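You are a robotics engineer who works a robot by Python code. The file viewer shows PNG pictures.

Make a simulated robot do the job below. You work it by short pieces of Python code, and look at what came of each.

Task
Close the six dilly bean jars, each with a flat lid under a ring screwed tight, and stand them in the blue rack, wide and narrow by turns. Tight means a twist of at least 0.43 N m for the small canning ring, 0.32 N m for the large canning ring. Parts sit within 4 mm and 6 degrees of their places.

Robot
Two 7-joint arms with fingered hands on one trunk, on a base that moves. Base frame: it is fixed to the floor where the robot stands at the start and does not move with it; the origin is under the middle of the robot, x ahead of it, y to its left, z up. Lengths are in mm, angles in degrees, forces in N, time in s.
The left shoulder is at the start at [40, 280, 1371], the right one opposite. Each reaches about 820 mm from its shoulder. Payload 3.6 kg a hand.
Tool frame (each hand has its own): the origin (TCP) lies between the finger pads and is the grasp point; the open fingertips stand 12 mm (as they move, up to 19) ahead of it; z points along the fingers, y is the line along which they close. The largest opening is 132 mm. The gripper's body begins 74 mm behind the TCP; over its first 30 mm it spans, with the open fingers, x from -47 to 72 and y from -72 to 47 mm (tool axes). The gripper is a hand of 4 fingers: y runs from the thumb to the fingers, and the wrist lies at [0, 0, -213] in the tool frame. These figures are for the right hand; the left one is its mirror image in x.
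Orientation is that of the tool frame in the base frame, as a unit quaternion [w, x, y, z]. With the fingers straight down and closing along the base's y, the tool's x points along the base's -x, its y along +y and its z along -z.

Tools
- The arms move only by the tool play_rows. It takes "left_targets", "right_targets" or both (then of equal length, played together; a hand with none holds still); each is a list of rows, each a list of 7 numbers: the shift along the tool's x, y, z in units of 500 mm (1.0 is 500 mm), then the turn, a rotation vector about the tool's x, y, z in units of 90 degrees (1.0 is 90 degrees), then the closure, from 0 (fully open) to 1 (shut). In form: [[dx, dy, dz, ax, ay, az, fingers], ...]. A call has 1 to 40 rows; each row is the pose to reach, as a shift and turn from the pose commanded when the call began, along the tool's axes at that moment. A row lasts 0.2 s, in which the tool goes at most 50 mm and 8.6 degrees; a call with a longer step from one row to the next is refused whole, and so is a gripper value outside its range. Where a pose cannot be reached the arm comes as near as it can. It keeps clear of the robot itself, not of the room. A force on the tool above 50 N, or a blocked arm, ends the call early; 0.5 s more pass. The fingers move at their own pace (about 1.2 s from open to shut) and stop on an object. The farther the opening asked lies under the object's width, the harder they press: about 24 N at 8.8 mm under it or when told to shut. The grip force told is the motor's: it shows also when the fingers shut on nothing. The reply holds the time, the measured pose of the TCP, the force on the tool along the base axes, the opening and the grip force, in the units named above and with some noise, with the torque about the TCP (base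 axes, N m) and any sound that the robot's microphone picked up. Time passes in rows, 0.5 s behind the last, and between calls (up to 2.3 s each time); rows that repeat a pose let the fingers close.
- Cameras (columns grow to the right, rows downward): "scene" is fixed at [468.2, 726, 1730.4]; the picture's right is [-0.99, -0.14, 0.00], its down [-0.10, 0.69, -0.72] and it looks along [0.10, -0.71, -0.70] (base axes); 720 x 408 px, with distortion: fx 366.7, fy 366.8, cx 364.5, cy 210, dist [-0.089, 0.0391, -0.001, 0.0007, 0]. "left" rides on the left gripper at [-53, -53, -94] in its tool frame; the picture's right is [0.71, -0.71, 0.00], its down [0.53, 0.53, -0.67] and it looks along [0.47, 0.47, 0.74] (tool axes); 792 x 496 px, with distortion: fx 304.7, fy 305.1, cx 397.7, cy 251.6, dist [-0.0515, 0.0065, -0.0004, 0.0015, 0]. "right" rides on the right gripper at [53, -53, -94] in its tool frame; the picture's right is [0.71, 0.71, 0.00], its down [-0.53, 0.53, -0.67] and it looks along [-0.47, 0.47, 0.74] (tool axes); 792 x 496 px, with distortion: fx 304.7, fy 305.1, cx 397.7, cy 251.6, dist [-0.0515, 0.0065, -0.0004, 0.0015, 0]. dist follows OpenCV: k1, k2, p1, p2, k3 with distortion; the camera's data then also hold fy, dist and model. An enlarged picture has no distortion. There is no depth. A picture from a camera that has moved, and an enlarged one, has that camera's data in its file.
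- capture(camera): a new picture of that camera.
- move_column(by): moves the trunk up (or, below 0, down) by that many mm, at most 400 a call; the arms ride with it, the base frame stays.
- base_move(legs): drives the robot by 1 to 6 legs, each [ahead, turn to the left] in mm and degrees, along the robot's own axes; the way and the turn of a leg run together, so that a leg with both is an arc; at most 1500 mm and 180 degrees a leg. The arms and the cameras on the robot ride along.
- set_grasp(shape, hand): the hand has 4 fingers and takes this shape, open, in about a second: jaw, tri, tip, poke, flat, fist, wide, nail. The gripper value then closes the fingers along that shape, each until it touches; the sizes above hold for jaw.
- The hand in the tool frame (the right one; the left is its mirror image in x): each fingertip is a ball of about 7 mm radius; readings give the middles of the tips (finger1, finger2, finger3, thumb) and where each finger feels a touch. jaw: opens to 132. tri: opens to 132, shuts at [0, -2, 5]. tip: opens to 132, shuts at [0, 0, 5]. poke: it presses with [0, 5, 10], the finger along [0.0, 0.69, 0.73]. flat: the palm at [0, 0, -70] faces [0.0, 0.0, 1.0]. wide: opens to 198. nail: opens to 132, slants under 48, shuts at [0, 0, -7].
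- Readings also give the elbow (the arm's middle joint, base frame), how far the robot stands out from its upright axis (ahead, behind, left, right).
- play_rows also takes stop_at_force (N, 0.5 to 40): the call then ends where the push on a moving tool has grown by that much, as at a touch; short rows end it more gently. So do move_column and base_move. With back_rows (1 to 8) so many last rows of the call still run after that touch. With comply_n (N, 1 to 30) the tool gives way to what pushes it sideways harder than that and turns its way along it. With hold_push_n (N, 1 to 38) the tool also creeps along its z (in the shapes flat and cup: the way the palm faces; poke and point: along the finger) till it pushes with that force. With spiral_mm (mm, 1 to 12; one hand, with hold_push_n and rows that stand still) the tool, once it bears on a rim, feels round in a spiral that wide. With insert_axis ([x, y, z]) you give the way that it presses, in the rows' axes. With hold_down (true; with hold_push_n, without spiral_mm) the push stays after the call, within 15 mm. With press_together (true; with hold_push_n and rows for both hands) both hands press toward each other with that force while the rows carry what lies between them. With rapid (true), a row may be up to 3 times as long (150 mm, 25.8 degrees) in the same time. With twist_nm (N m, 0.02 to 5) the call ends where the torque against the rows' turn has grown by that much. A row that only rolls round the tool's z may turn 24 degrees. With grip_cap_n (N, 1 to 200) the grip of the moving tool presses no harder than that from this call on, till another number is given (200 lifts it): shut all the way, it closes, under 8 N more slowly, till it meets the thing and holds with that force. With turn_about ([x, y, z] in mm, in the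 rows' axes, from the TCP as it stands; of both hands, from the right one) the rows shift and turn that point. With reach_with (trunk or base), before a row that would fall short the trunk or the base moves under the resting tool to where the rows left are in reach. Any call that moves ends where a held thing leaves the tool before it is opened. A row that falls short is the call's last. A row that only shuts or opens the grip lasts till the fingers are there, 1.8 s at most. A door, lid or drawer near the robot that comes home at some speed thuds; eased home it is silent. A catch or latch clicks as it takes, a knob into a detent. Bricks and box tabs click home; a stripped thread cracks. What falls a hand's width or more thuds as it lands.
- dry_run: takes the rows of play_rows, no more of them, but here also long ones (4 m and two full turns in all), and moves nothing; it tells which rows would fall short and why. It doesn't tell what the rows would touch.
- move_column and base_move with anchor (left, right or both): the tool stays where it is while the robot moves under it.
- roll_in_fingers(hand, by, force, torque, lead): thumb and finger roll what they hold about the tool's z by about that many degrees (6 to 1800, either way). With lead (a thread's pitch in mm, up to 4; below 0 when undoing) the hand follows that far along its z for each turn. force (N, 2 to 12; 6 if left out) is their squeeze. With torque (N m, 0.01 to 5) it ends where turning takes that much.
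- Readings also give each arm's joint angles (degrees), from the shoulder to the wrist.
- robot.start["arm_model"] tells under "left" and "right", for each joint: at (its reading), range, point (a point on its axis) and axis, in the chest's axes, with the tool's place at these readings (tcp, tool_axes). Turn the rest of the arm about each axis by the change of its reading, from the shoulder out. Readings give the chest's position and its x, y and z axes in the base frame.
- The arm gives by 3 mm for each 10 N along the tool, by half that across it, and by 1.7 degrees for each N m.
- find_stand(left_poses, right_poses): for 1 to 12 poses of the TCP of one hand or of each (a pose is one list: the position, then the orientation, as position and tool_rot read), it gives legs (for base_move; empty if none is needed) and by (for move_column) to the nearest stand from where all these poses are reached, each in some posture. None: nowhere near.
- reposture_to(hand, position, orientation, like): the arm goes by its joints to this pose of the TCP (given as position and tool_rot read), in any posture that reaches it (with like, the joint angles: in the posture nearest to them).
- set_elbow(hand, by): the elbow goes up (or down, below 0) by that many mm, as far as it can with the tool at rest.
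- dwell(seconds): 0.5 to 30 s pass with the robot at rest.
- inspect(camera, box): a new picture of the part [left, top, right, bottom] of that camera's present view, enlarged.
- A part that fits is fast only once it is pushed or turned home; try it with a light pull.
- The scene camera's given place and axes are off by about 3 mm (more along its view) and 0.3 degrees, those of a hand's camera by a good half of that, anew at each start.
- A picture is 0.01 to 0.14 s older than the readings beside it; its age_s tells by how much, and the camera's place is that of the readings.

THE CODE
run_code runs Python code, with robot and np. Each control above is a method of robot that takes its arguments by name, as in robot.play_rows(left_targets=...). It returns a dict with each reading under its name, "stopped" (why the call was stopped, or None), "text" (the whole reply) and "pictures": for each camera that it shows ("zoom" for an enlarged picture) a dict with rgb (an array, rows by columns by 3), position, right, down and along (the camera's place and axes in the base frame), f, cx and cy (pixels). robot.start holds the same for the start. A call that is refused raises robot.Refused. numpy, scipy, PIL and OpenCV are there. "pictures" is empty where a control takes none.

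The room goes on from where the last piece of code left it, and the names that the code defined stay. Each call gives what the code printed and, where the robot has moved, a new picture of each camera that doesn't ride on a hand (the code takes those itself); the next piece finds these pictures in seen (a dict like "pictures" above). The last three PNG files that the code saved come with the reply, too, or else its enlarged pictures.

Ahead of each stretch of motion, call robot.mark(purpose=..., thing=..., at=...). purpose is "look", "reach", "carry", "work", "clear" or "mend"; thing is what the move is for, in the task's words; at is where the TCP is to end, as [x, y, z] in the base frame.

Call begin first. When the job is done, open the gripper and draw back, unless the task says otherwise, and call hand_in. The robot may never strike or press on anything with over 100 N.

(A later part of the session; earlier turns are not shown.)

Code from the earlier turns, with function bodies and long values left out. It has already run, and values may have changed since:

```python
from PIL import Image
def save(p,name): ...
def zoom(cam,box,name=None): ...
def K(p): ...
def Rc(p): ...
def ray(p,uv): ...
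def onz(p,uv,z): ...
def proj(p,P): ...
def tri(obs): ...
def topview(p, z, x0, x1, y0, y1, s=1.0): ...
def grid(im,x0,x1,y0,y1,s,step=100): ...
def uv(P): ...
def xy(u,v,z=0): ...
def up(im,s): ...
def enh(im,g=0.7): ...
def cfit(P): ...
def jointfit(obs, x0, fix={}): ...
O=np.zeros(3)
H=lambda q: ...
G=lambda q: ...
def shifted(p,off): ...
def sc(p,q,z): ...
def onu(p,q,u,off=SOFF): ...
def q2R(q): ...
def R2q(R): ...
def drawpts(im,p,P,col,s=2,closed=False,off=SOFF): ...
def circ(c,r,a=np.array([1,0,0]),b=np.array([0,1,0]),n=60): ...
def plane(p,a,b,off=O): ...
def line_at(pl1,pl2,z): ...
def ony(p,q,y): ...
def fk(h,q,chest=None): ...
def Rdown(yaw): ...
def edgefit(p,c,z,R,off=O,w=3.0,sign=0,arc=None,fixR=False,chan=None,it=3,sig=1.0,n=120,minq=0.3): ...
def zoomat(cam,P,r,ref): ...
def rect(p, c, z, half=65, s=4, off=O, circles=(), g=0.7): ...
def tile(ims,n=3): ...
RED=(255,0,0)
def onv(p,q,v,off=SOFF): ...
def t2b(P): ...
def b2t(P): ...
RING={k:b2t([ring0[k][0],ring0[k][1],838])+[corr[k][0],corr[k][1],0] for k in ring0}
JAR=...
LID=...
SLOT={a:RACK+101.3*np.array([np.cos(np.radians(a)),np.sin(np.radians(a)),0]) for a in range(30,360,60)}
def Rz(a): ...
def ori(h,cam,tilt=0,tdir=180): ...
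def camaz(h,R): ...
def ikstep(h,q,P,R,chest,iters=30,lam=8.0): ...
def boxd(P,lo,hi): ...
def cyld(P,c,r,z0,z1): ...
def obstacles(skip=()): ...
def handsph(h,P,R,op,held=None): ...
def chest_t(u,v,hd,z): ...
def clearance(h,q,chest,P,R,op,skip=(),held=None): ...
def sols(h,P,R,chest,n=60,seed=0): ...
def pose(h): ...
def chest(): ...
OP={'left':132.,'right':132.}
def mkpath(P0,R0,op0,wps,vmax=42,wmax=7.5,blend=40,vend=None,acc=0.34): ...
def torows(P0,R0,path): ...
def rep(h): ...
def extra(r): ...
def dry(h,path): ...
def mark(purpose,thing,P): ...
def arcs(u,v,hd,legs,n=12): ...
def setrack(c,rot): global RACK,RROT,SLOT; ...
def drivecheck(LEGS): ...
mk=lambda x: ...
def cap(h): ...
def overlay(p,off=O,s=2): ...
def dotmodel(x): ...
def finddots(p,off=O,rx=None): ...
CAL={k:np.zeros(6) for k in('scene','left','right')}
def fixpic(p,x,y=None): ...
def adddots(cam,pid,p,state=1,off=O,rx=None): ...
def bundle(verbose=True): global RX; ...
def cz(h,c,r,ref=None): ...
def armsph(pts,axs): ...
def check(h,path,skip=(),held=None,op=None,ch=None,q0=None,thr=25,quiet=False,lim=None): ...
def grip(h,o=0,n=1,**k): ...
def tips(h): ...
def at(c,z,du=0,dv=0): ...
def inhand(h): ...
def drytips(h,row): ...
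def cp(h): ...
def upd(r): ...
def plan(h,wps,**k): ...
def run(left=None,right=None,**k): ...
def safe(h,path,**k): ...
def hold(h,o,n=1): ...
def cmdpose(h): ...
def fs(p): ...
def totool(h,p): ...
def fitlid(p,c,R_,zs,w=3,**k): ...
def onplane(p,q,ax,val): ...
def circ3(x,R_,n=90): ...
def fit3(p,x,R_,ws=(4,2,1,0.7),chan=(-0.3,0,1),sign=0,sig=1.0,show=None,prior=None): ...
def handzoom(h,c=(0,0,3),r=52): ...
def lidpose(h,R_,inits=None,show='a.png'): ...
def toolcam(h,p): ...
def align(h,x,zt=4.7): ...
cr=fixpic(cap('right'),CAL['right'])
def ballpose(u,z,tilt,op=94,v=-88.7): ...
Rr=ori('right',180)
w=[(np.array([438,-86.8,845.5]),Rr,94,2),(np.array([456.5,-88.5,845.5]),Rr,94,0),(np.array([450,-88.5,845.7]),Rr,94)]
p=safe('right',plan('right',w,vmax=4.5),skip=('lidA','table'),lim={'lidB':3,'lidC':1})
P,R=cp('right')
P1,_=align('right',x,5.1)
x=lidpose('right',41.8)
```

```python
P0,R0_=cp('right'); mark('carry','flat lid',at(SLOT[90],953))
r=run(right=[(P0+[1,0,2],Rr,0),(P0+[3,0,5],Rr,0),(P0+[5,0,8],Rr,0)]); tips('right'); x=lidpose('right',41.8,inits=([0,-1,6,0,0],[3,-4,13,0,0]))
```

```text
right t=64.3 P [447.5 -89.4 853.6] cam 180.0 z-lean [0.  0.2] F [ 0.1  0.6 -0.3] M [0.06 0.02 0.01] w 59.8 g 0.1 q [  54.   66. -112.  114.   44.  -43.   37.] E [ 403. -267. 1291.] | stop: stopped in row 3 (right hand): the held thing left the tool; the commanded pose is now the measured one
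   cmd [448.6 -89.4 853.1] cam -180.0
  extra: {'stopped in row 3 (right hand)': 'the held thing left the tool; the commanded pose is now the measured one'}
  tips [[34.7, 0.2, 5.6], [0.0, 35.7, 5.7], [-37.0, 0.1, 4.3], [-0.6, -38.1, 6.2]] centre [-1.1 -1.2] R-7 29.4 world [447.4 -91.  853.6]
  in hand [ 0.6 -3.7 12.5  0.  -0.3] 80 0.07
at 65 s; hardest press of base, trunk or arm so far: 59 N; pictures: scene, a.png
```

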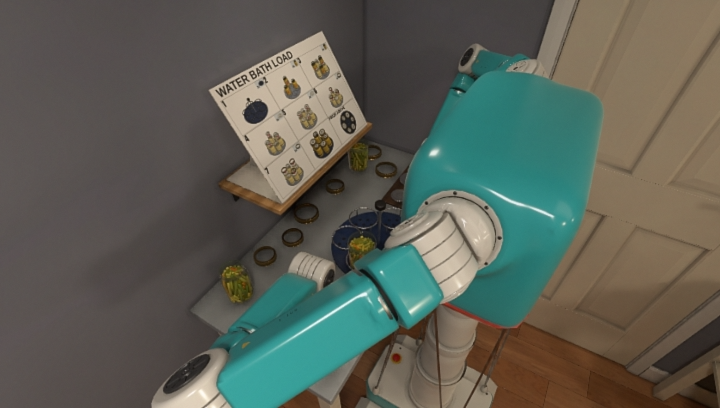

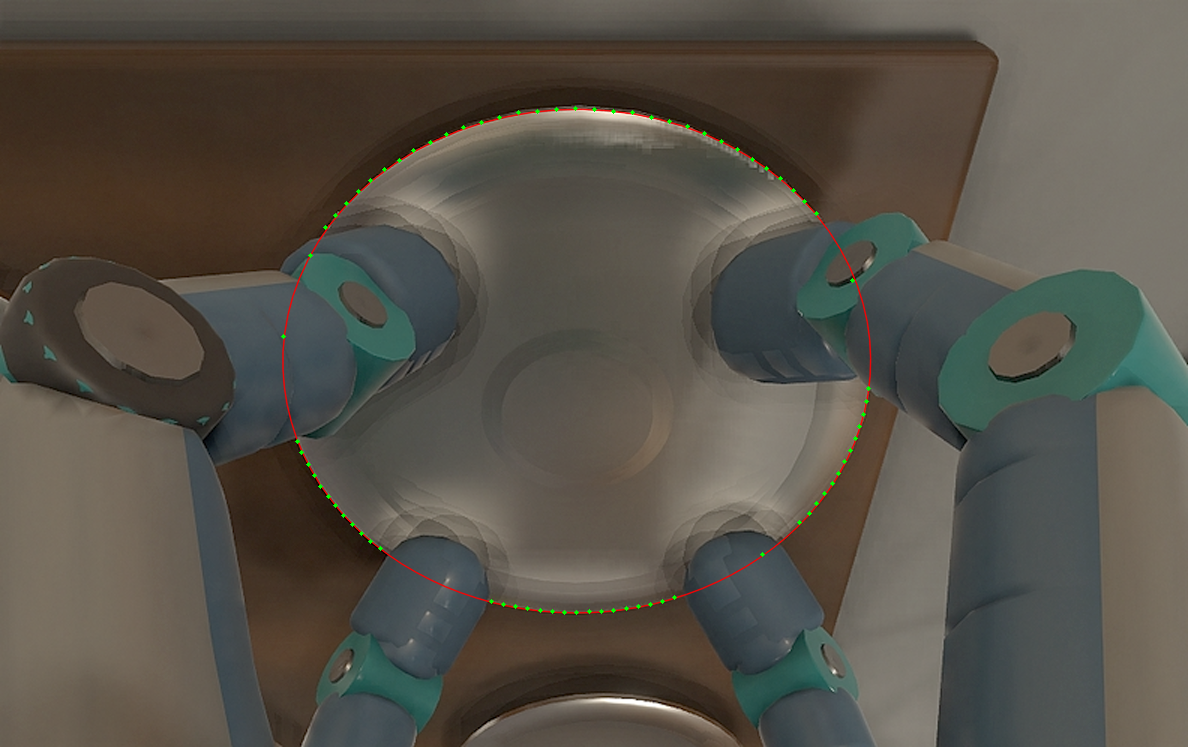

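```python
OP['right']=60.
P0,R0_=cp('right'); P1,_=align('right',x,3.5); mark('mend','flat lid',P1)
r=run(right=[(P0+[0,0,1],Rr,80),(at(P1,P0[2]+1),Rr,94),(at(P1,P0[2]-1),Rr,94),(at(P1,P0[2]-5),Rr,94),(P1,Rr,94)]); tips('right')
x=lidpose('right',41.8,inits=([0,0,3.5,0,0],))
```

```text
right t=66.2 P [445.5 -91.8 844.6] cam 180.0 z-lean [-0.   0.4] F [ 0.9  0.6 -0.4] M [ 0.02  0.01 -0.07] w 91.4 g 0.0 q [  52.   65. -112.  113.   43.  -42.   37.] E [ 400. -265. 1287.] | stop: None
   cmd [445.6 -91.5 844. ] cam 180.0
  tips [[53.3, 0.7, 4.9], [-0.6, 52.8, 4.7], [-53.8, 0.0, 4.5], [0.2, -53.3, 5.1]] centre [-0.2 -0.2] R-7 46.3 world [445.5 -92.1 844.6]
  in hand [-0.  -0.5  3.2 -0.  -0.2] 119 0.06
at 66 s; hardest press of base, trunk or arm so far: 59 N; pictures: scene, a.png
```

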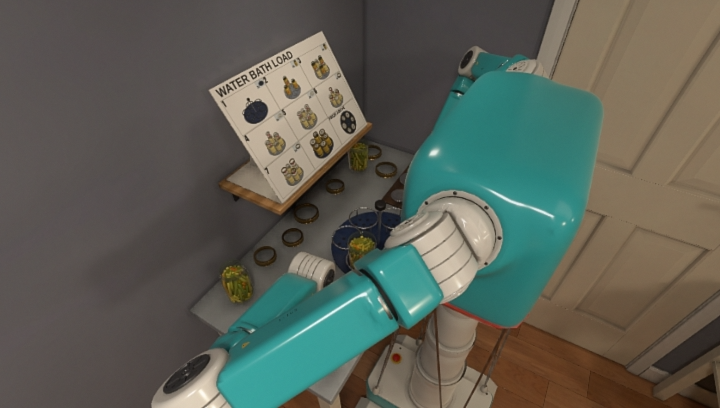

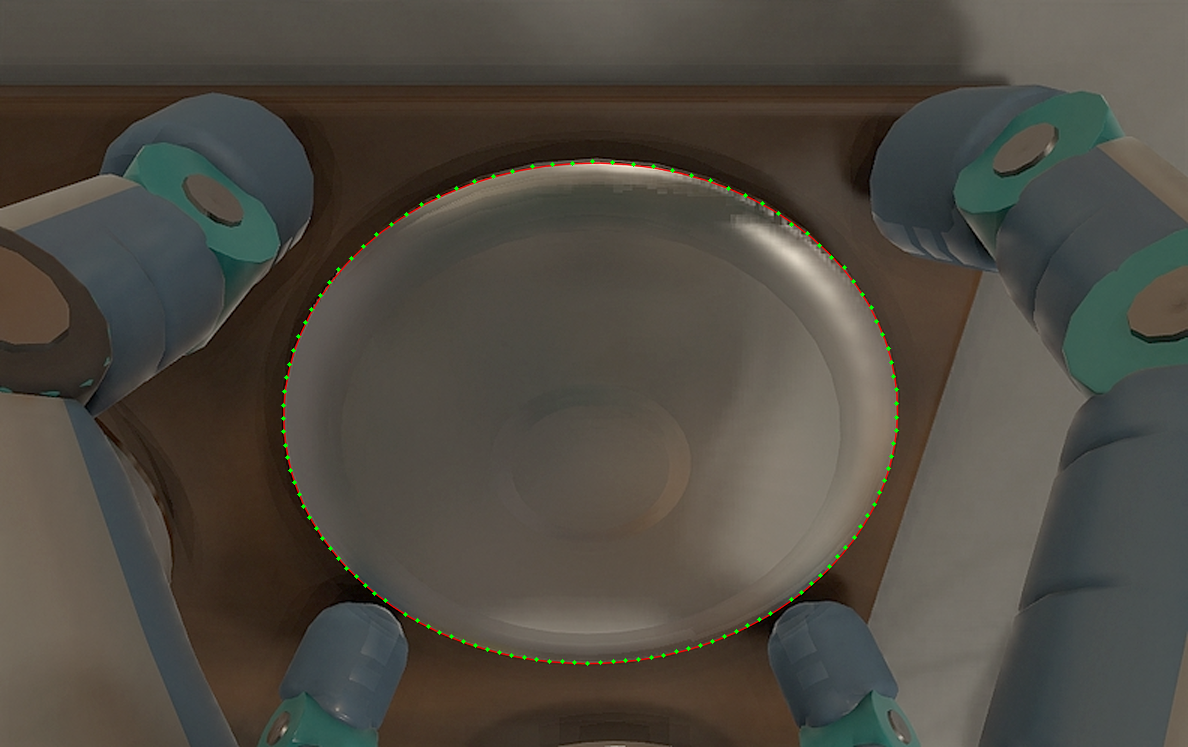

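```python
mark('reach','flat lid',cp('right')[0]); r=grip('right',grip_cap_n=2); x=lidpose('right',41.8)
```

```text
right t=67.3 P [445.7 -91.7 844.3] cam 180.0 z-lean [0.  0.2] F [-1.1  1.1 -0.8] M [ 0.04  0.01 -0.02] w 79.6 g 2.4 q [  52.   65. -112.  112.   43.  -42.   37.] E [ 400. -267. 1286.] | stop: None
  extra: {'left_mean force': [-0.01, 0.11, -0.06], 'right_mean force': [-0.16, -0.03, 0.32], 'right_touch': [[40.7, 0.5, 6.2], [-2.4, 42.2, 4.8], [-41.7, -1.1, 4.6], [0.9, -39.8, 6.5]]}
  tips [[46.7, -0.1, 4.6], [-0.2, 48.5, 5.4], [-47.2, 0.0, 4.6], [0.2, -46.0, 6.2]] centre [-0.2  1.3] R-7 40.1 world [446.8 -91.  844.3]
  in hand [ 0.8 -0.2  2.7 -0.3  0.2] 102 0.06
at 67 s; hardest press of base, trunk or arm so far: 59 N; pictures: scene, a.png
```

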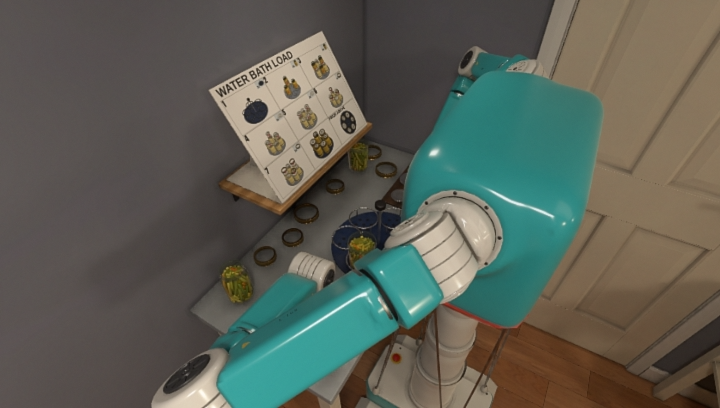

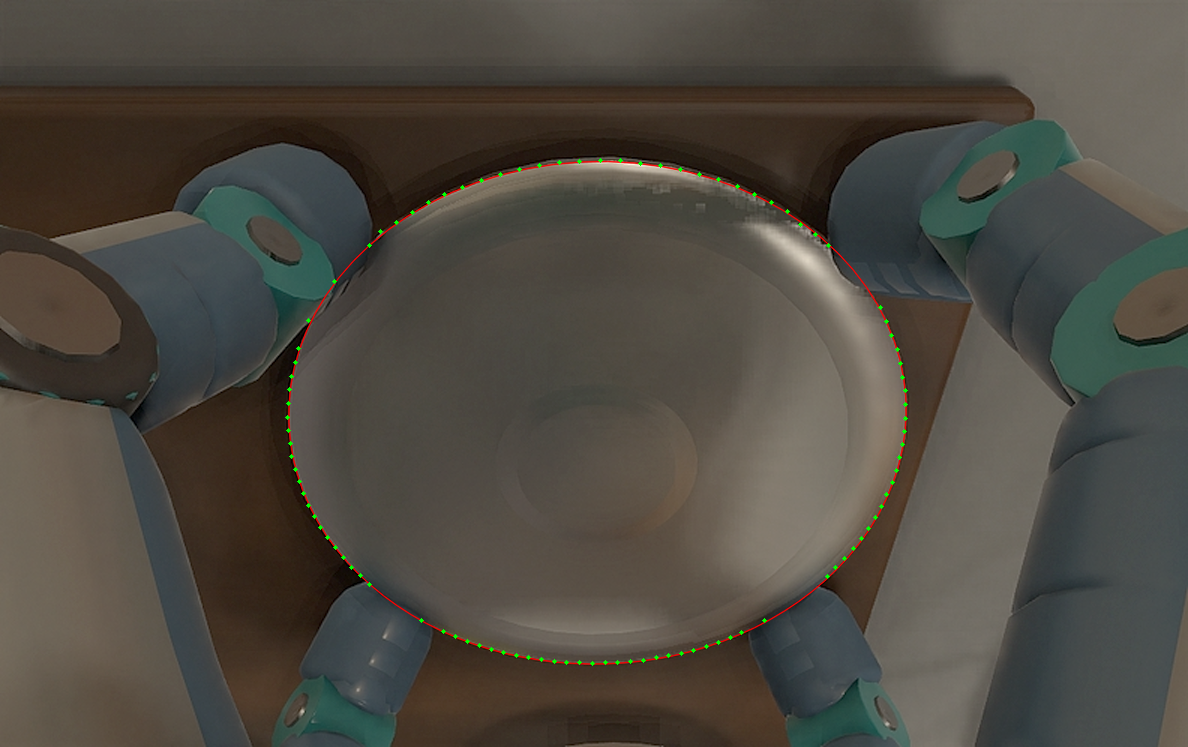

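```python
P0,R0_=cp('right'); mark('carry','flat lid',at(SLOT[90],953))
r=run(right=[(P0+[0.5,0,1.5],Rr,0),(P0+[2,1,4],Rr,0),(P0+[4,2,6],Rr,0)]); tips('right'); x=lidpose('right',41.8,inits=([0,0,3,0,0],[3,-2,9,0,0]))
if not r['stopped']:
    r=upd(robot.dwell(seconds=2)); rep('right'); extra(r); tips('right'); x=lidpose('right',41.8,inits=([0,0,3,0,0],[3,-2,9,0,0]))
```

```text
right t=68.3 P [450.5 -89.2 848.9] cam 180.0 z-lean [-0.   0.4] F [-0.6 -1.  -0.3] M [-0.   -0.02 -0.02] w 80.1 g 2.3 q [  53.   66. -112.  113.   44.  -43.   36.] E [ 402. -265. 1290.] | stop: None
   cmd [449.5 -89.6 850. ] cam 180.0
  extra: {'right_touch': [[41.2, 0.1, 4.7], [0.1, 40.4, 5.6], [-41.0, 0.2, 4.8], [0.1, -41.2, 7.0]]}
  tips [[46.4, 0.2, 5.2], [0.0, 46.5, 5.5], [-45.5, 0.2, 5.0], [0.0, -46.5, 5.5]] centre [ 0.4 -0. ] R-7 39.2 world [450.2 -88.9 848.9]
  in hand [ 0.8 -1.4  2.9 -0.5 -0.3] 93 0.08
right t=70.3 P [450.6 -89.4 848.9] cam 180.0 z-lean [0.  0.2] F [-0.7 -0.3  0.1] M [-0.03  0.01  0.03] w 80.1 g 2.1 q [  53.   66. -112.  113.   44.  -43.   36.] E [ 402. -265. 1290.] | stop: None
  extra: {'left_mean force': [0.06, -0.11, -0.22], 'right_mean force': [0.03, 0.08, -0.17], 'right_touch': [[41.2, -0.3, 5.2], [-0.4, 41.5, 4.8], [-41.4, 0.8, 4.9], [0.4, -40.6, 5.9]]}
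  tips [[46.4, 0.2, 5.2], [0.0, 46.5, 5.5], [-45.5, 0.2, 5.0], [0.0, -46.5, 5.5]] centre [ 0.4 -0. ] R-7 39.2 world [450.3 -89.1 848.9]
  in hand [ 0.8 -1.5  2.9 -0.3 -0.3] 92 0.07
at 70 s; hardest press of base, trunk or arm so far: 59 N; pictures: scene, a.png
```

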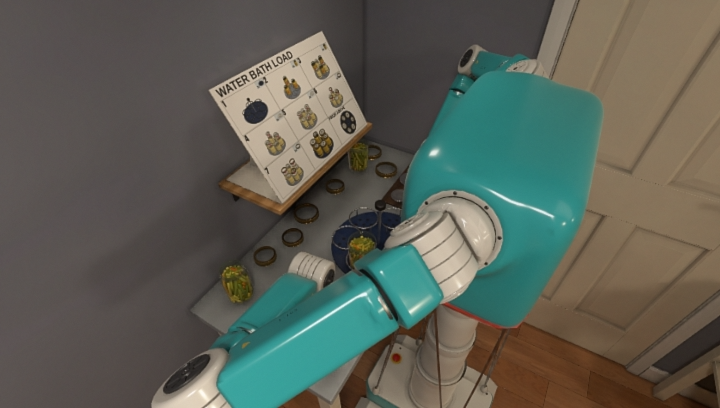

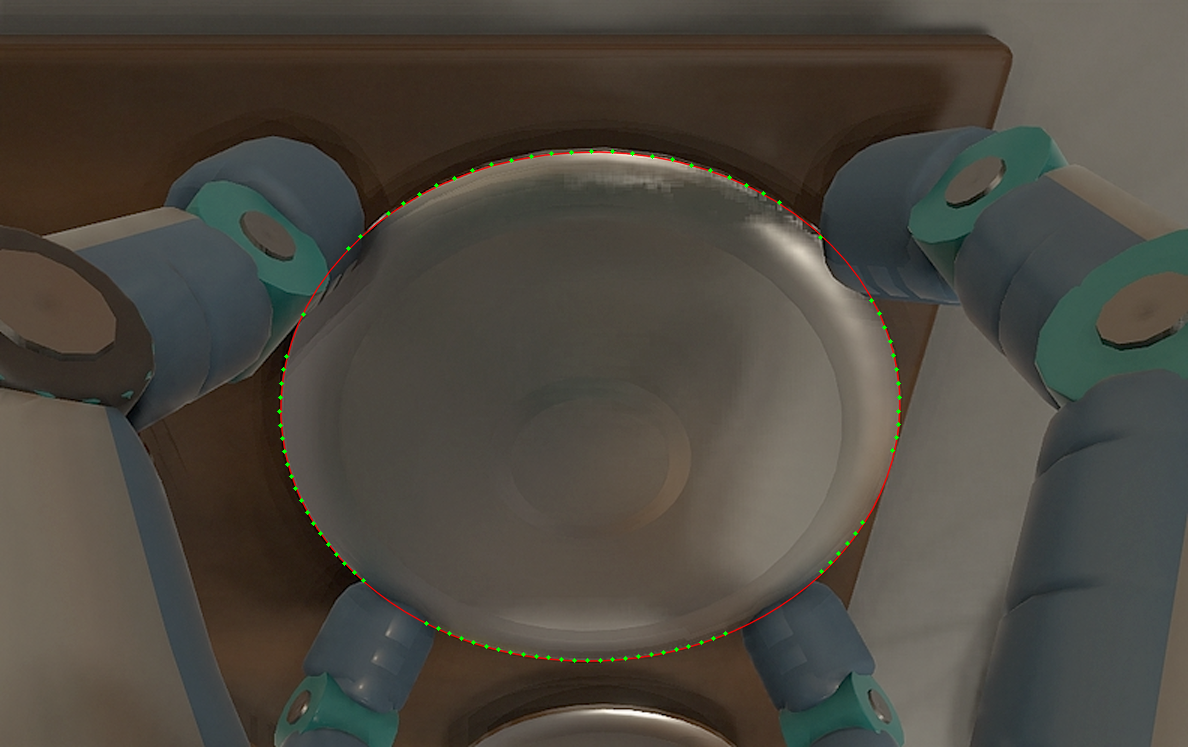

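```python
S2=robot.capture(camera='scene')['pictures']['scene']
pz=fs(zoomat('scene',t2b(JAR['J2']),60,S2)); im1=rect(pz,t2b(JAR['J2']),947.5,52,7,O,[(t2b(JAR['J2']),40,RED)])
del LID['A']
J=JAR['J2']; HL=(42,2,6)
p=safe('right',plan('right',[((462,-78,935),Rr,0),((498,40,1042),Rr,0),((510,240,1042),Rr,0,35),(at(J,985),Rr,0)],vmax=34,acc=0.25),held=HL,op=80,skip=('table',))
mark('carry','flat lid',at(J,952)); r=run(right=p); tips('right'); x=lidpose('right',41.8,inits=([0.8,-1.5,3,0,0],),show='b.png')
pz=cz('right',J,58); im2=rect(pz,t2b(J),947.5,52,7,O,[(t2b(J),40,RED)])
Image.fromarray(tile([im1,im2],2)).save('a.png'); print(J)
```

```text
plan right 18 rows; q [ 80.  19. -97. 103.  74. -69.  58.] elbow [ 541.  -13. 1310.] {'knob': (23, 'finger', 10), 'J2': (22, 'finger', 17), 'lidB': (24, 'held', 0)} ok []
right t=74.4 P [510.1 252.5 985.4] cam -179.9 z-lean [0.  0.1] F [-0.2  1.1  0.3] M [0.01 0.01 0.01] w 80.1 g 2.6 q [ 80.  19. -96. 103.  74. -69.  58.] E [ 543.  -15. 1312.] | stop: None
   cmd [509.7 252.4 985. ] cam -180.0
  extra: {'right_touch': [[40.7, -0.1, 4.8], [1.0, 40.9, 6.1], [-41.1, 0.1, 5.0], [0.3, -40.6, 6.1]]}
  tips [[46.4, 0.2, 5.2], [-0.2, 46.0, 5.9], [-45.5, 0.2, 5.0], [0.0, -46.5, 5.5]] centre [ 0.4 -0.3] R-7 39.1 world [509.6 252.6 985.4]
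  in hand [ 0.8 -1.6  3.1 -0.2 -0.4] 82 0.10
[509.7 252.1 947.5]
at 74 s; hardest press of base, trunk or arm so far: 59 N; pictures: scene, b.png, a.png
```

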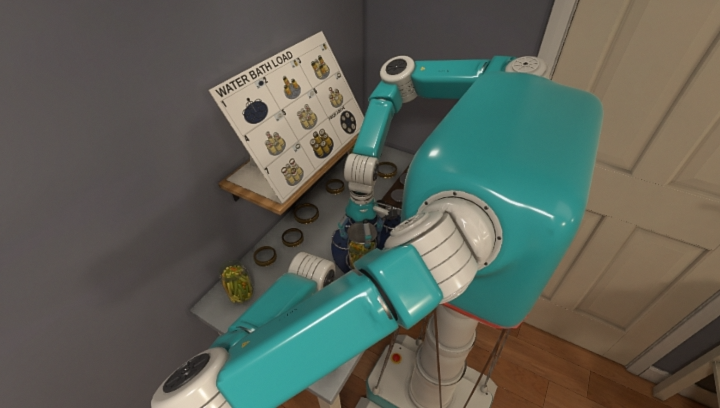

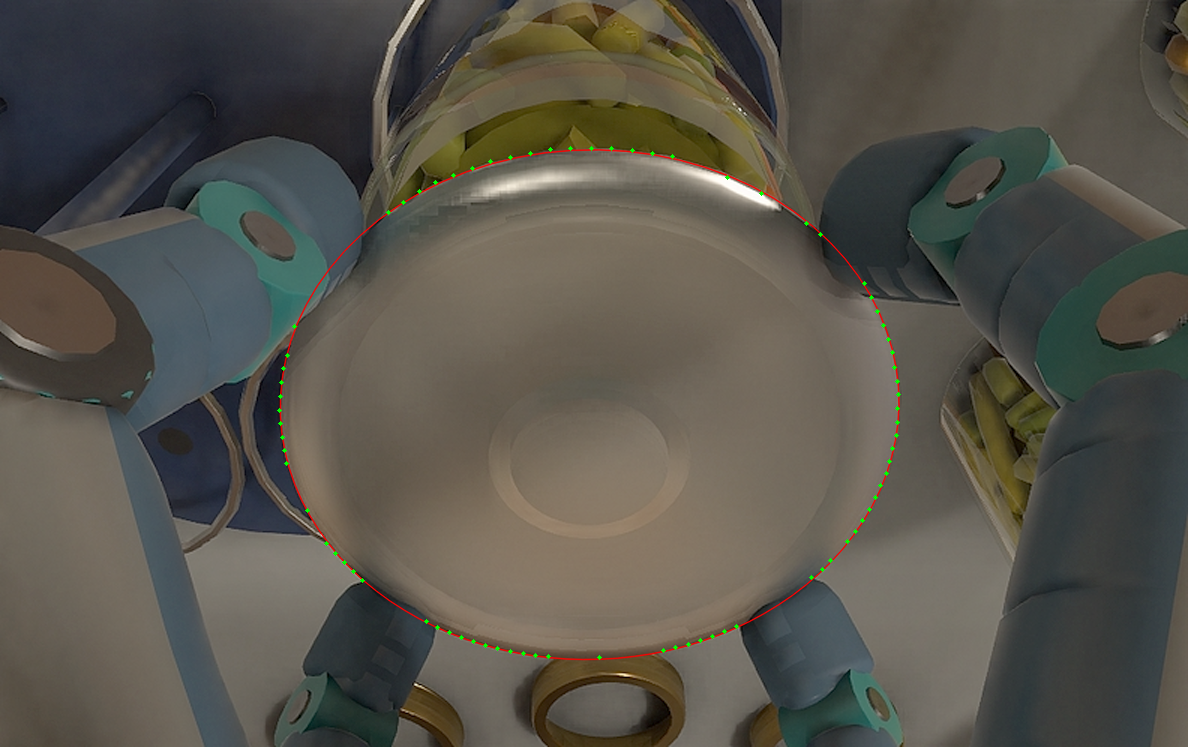

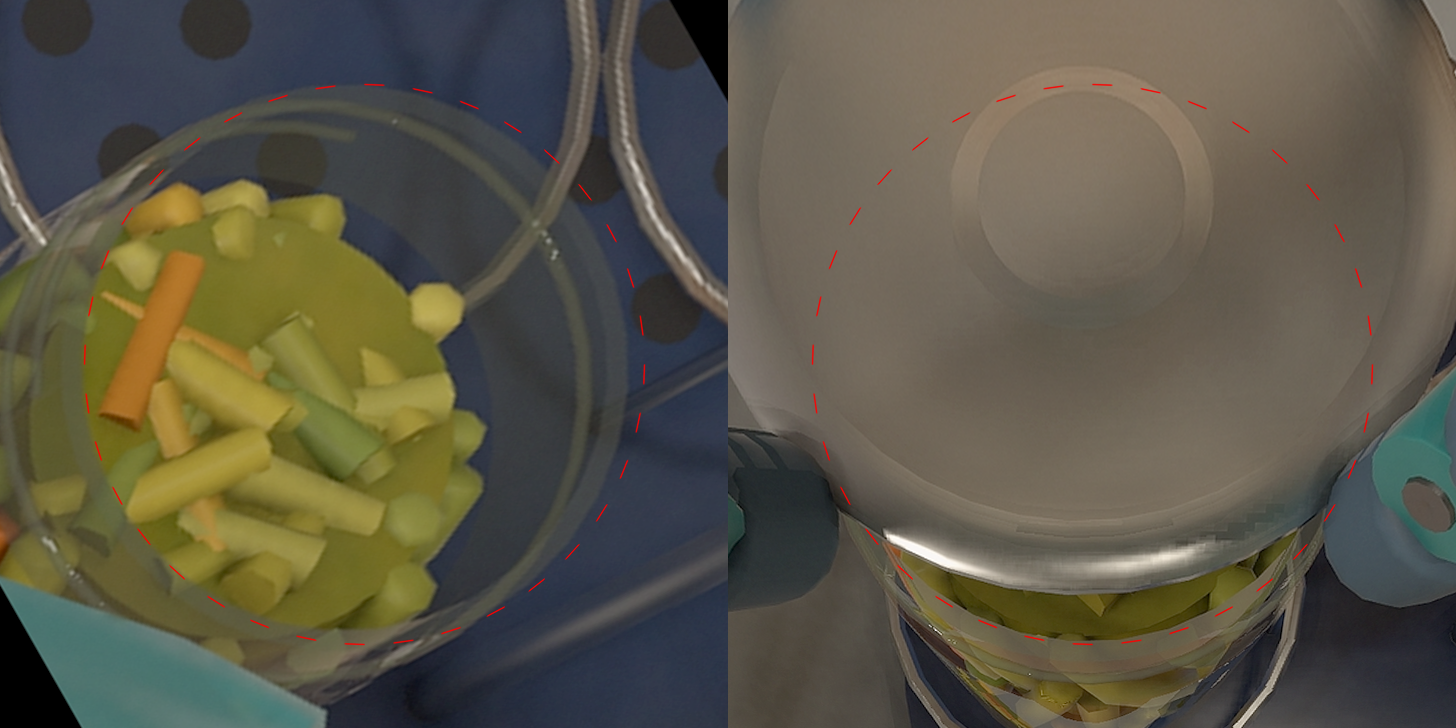

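```python
JAR['J2']=np.array([509.9,253.6,947.]); J=JAR['J2']; T=at(J,0,0.4,-0.1)
p=plan('right',[(at(T,966),Rr,0,4),(at(T,958),Rr,0)],vmax=12); safe('right',p,skip=('J2',),op=80)
mark('carry','flat lid',at(T,952.5)); r=run(right=p)
r=run(right=[(at(T,z),Rr,0) for z in (956,954,952.5)],stop_at_force=2); tips('right'); x=lidpose('right',41.8,inits=([0.8,-1.5,3,0,0],),show='b.png')
```

```text
plan right 5 rows; q [ 77.  17. -99. 100.  72. -67.  57.] elbow [ 537.   -9. 1291.] {} ok []
right t=75.9 P [510.5 252.2 957.3] cam -179.9 z-lean [-0.1  0.1] F [0.9 0.6 0. ] M [-0.03 -0.01  0.01] w 80.1 g 1.7 q [ 77.  17. -98. 100.  72. -67.  57.] E [ 538.   -9. 1292.] | stop: None
   cmd [510.4 253.5 958. ] cam 180.0
  extra: {'right_touch': [[40.7, 0.7, 4.5], [-0.4, 41.2, 6.0], [-40.5, -0.1, 5.4], [0.2, -40.9, 5.5]]}
right t=77.0 P [510.8 252.5 952.9] cam -179.9 z-lean [0.  0.2] F [0.3 0.3 0.7] M [ 0.   -0.01  0.  ] w 80.1 g 2.1 q [ 76.  17. -99.  99.  71. -67.  57.] E [ 537.   -9. 1286.] | stop: None
   cmd [510.3 253.3 953. ] cam -180.0
  extra: {'right_touch': [[41.0, -0.5, 4.7], [-0.4, 41.6, 6.2], [-41.9, -0.8, 6.1], [0.6, -40.8, 5.7]]}
  tips [[46.4, 0.2, 5.2], [-0.2, 46.0, 5.9], [-45.5, 0.2, 5.0], [0.0, -46.5, 5.5]] centre [ 0.4 -0.3] R-7 39.1 world [510.4 252.6 952.9]
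  in hand [ 0.7 -2.   2.7 -0.2  0.2] 83 0.09
at 77 s; hardest press of base, trunk or arm so far: 59 N; pictures: scene, b.png
```

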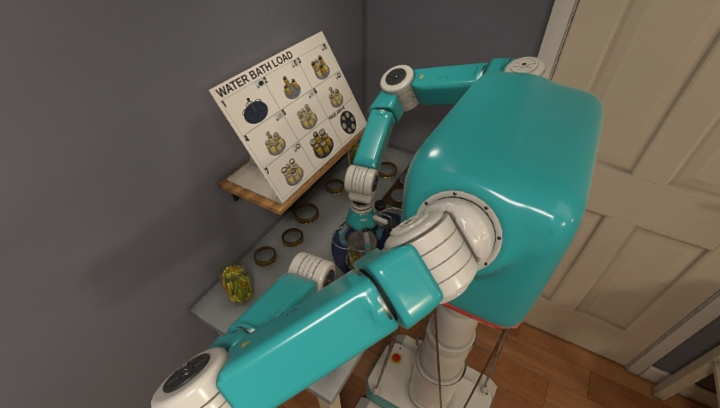

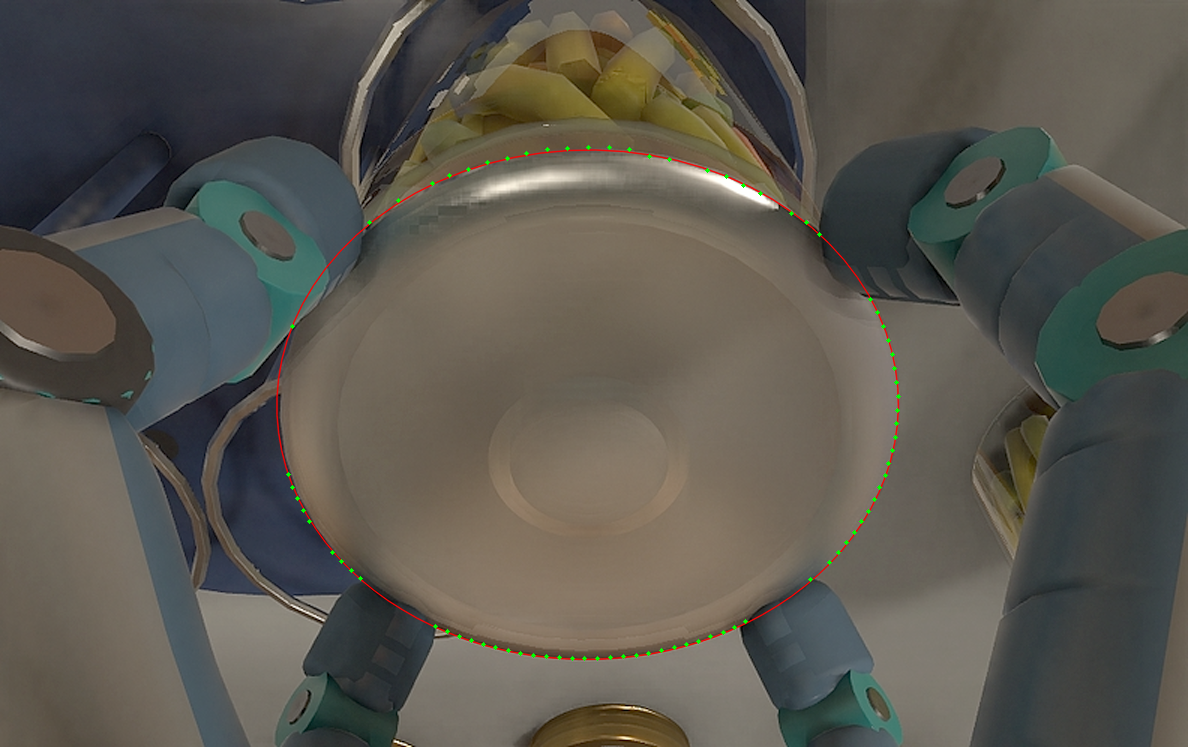

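```python
S2=robot.capture(camera='scene')['pictures']['scene']
pz=fs(zoomat('scene',t2b(at(J,940)),60,S2)); im=enh(up(pz['rgb'],2.2))
Image.fromarray(im).save('a.png')
Image.fromarray(rect(pz,t2b(J),947,56,8,O,[(t2b(J),41.8,RED)])).save('b.png')
```

```text
at 77 s; hardest press of base, trunk or arm so far: 59 N; pictures: a.png, b.png
```

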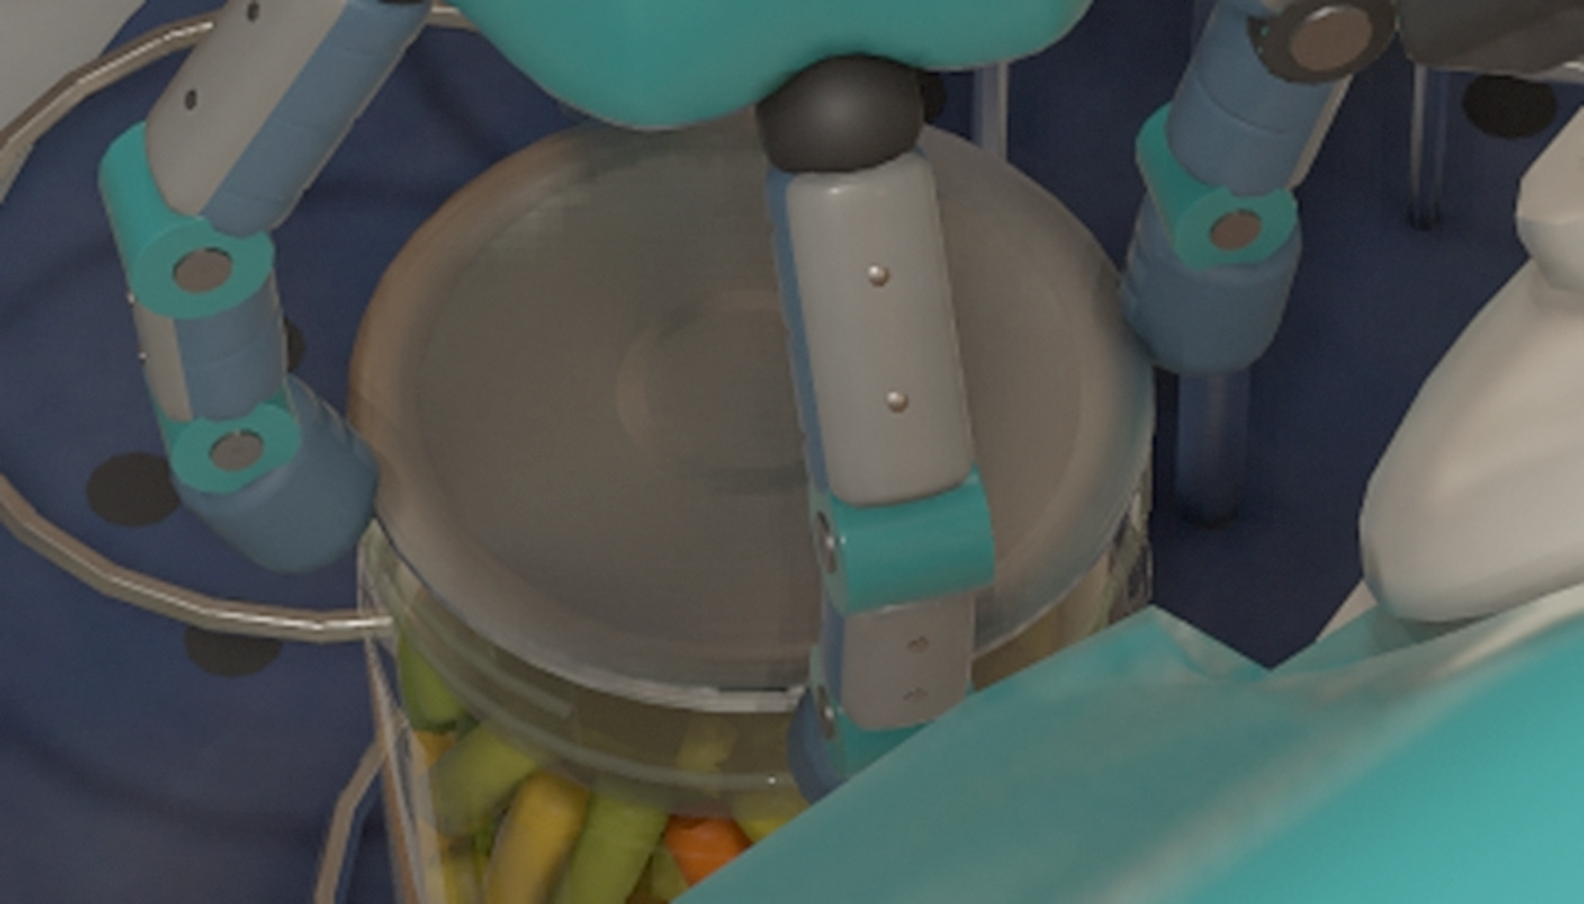

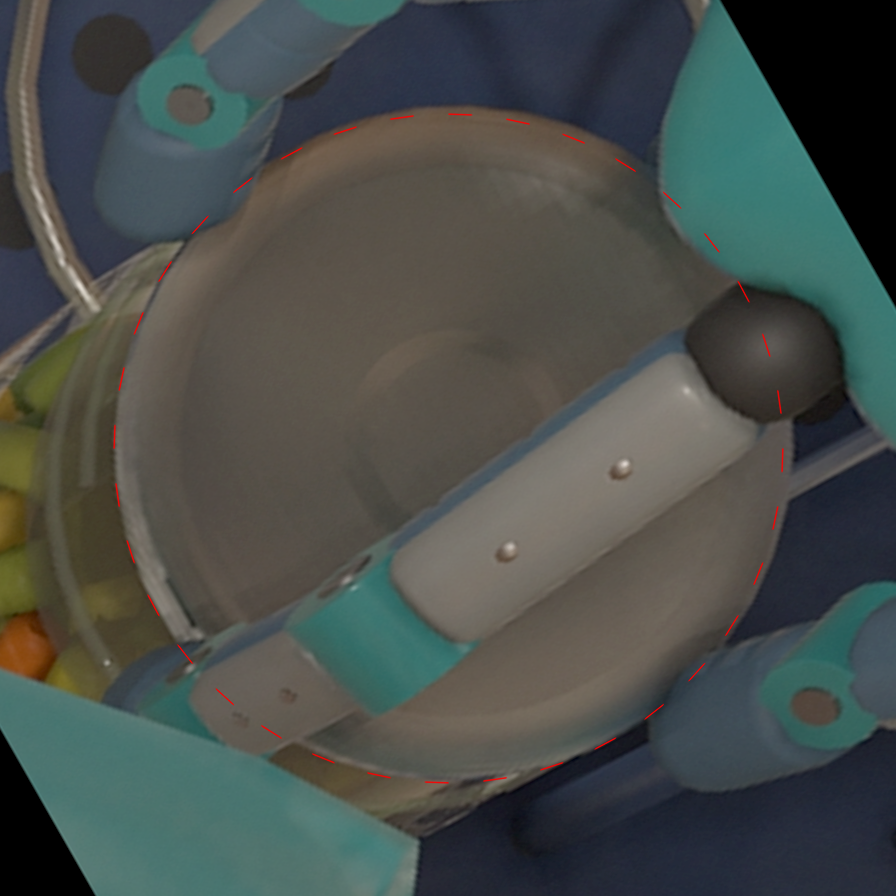

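```python
P0,R0_=cp('right'); mark('clear','flat lid',P0+[0,0,-1.2])
r=run(right=[(P0+[0,0,-1.2],Rr,0),(P0+[0,0,-1.2],Rr,96)]); tips('right'); x=lidpose('right',41.8,inits=([0.8,-1.5,3,0,0],),show='b.png')
P,R=cp('right'); print(P+R@x[:3])
pz=fs(zoomat('scene',t2b(at(J,940)),60,S2)); f=edgefit(pz,t2b(J),948.5,41.8,w=3,arc=(-70,100)); print(b2t(f['c']),f['R'],f['n'])
Image.fromarray(rect(pz,t2b(J),947,56,8,O,[(t2b(J),41.8,RED)])).save('a.png')
```

```text
right t=78.5 P [511.  252.3 951.9] cam -179.9 z-lean [0.  0.2] F [-0.1  0.7 -0.2] M [-0.02  0.01 -0.01] w 95.1 g 0.0 q [ 76.  17. -99.  99.  71. -67.  57.] E [ 537.  -10. 1286.] | stop: None
   cmd [510.1 253.1 951.1] cam 180.0
  tips [[55.2, 0.0, 5.1], [0.8, 54.0, 6.8], [-53.8, 0.8, 6.7], [0.8, -54.6, 5.8]] centre [ 0.7 -0.3] R-7 47.4 world [510.3 252.6 951.9]
  in hand [ 0.8 -1.8  4.6 -0.1 -0.1] 103 0.11
[508.2 252.4 946.5]
[507.7 255.  948.5] 42.589497782442585 77
at 78 s; hardest press of base, trunk or arm so far: 59 N; pictures: scene, b.png, a.png
```

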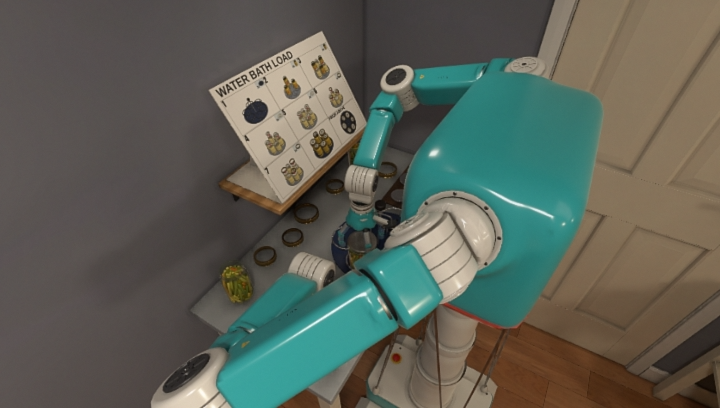

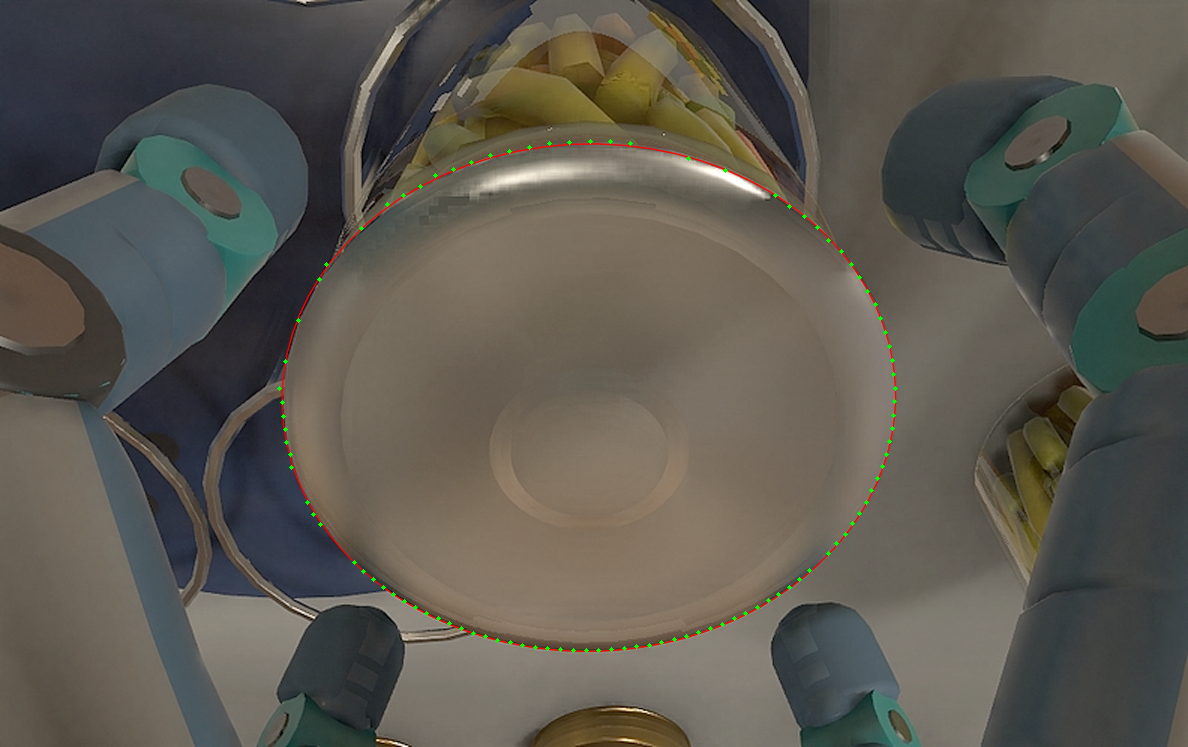

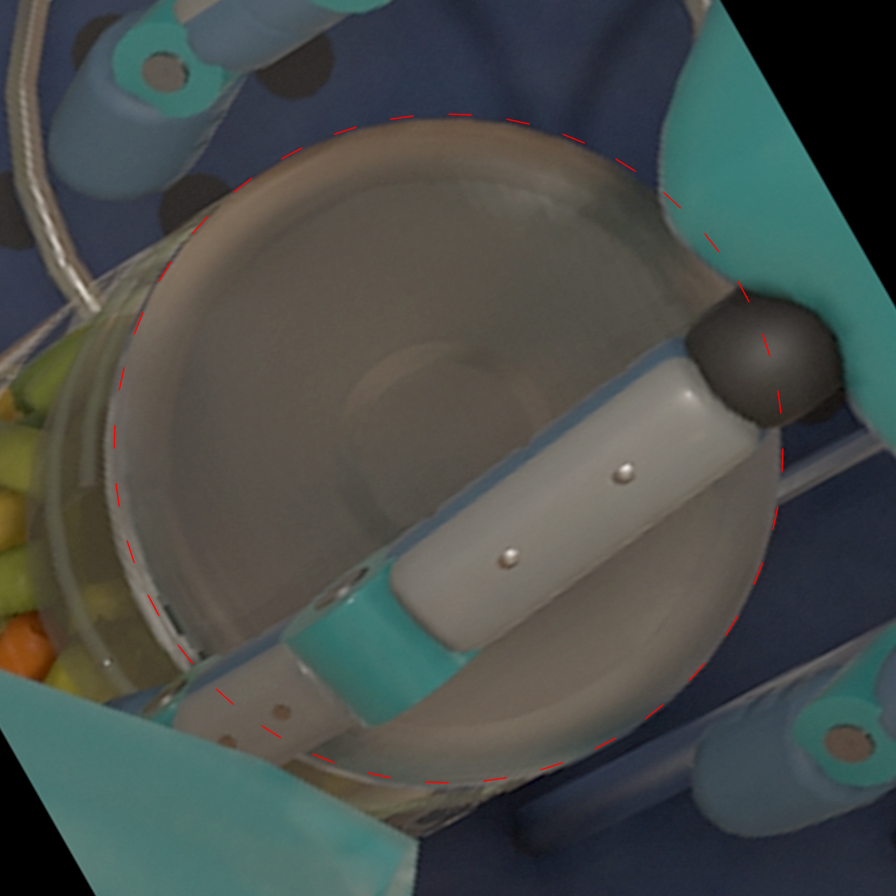

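```python
JAR['J2']=np.array([509.9,253.4,947.]); J=JAR['J2']; ZT=821.5
G5=RING['r5']; R270=ori('right',262)
P0,_=cp('right')
p=plan('right',[(at(P0,1040),ori('right',185),100,35),((530,20,1040),ori('right',225),106),((640,-185,930),R270,108),(at(G5,868),R270,108)],vmax=40)
safe('right',p,skip=('J2',))
mark('reach','large canning ring',at(G5,835)); r=run(right=p)
cr=cap('right'); Image.fromarray(overlay(fixpic(cr,CAL['right']))).save('a.png')
pz=cz('right',G5,56,cr); Image.fromarray(rect(pz,t2b(G5),838.5,56,8,O,[(t2b(G5),42.2,RED),(t2b(G5),37,RED)])).save('b.png')
```

```text
plan right 18 rows; q [  59.   54. -102.   58.  105.  -45. -117.] elbow [ 454. -216. 1279.] {'knob': (21, 'finger', 6), 'J6': (7, 'finger', 17), 'r5': (23, 'finger', 17)} BAD [('J6', 'finger', 7, 17)]
Traceback (most recent call last):
  File "code66", line 6, in <module>
    safe('right',p,skip=('J2',))
    ~~~~^^^^^^^^^^^^^^^^^^^^^^^^
  File "code33", line 28, in safe
    if check.bad: raise RuntimeError('clearance')
                  ^^^^^^^^^^^^^^^^^^^^^^^^^^^^^^^
RuntimeError: clearance
at 78 s; hardest press of base, trunk or arm so far: 59 N; pictures: none, as the robot has not moved
```

```python
R285=ori('right',285)
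p=plan('right',[(at(P0,1042),ori('right',188),100,35),((530,20,1042),ori('right',235),104),((640,-185,930),R285,106),(at(G5,868),R285,106)],vmax=40)
safe('right',p,skip=('J2',))
mark('reach','large canning ring',at(G5,835)); r=run(right=p)
cr=cap('right'); Image.fromarray(overlay(fixpic(cr,CAL['right']))).save('a.png')
pz=cz('right',G5,56,cr); Image.fromarray(rect(pz,t2b(G5),838.5,56,8,O,[(t2b(G5),42.2,RED),(t2b(G5),37,RED)])).save('b.png')
```

```text
plan right 19 rows; q [  59.   54. -103.   58.  106.  -45. -140.] elbow [ 455. -216. 1280.] {'knob': (21, 'finger', 4), 'r5': (22, 'finger', 18), 'lidD': (23, 'finger', 18)} ok []
right t=82.7 P [ 664.8 -205.9  866.5] cam -75.0 z-lean [0.  0.2] F [ 0.3 -0.4 -0.2] M [ 0.01 -0.01 -0.01] w 105.0 g 0.0 q [  59.   55. -102.   59.  105.  -45. -139.] E [ 450. -219. 1279.] | stop: None
   cmd [ 665.3 -206.   868.1] cam -75.0
at 83 s; hardest press of base, trunk or arm so far: 59 N; pictures: scene, a.png, b.png
```

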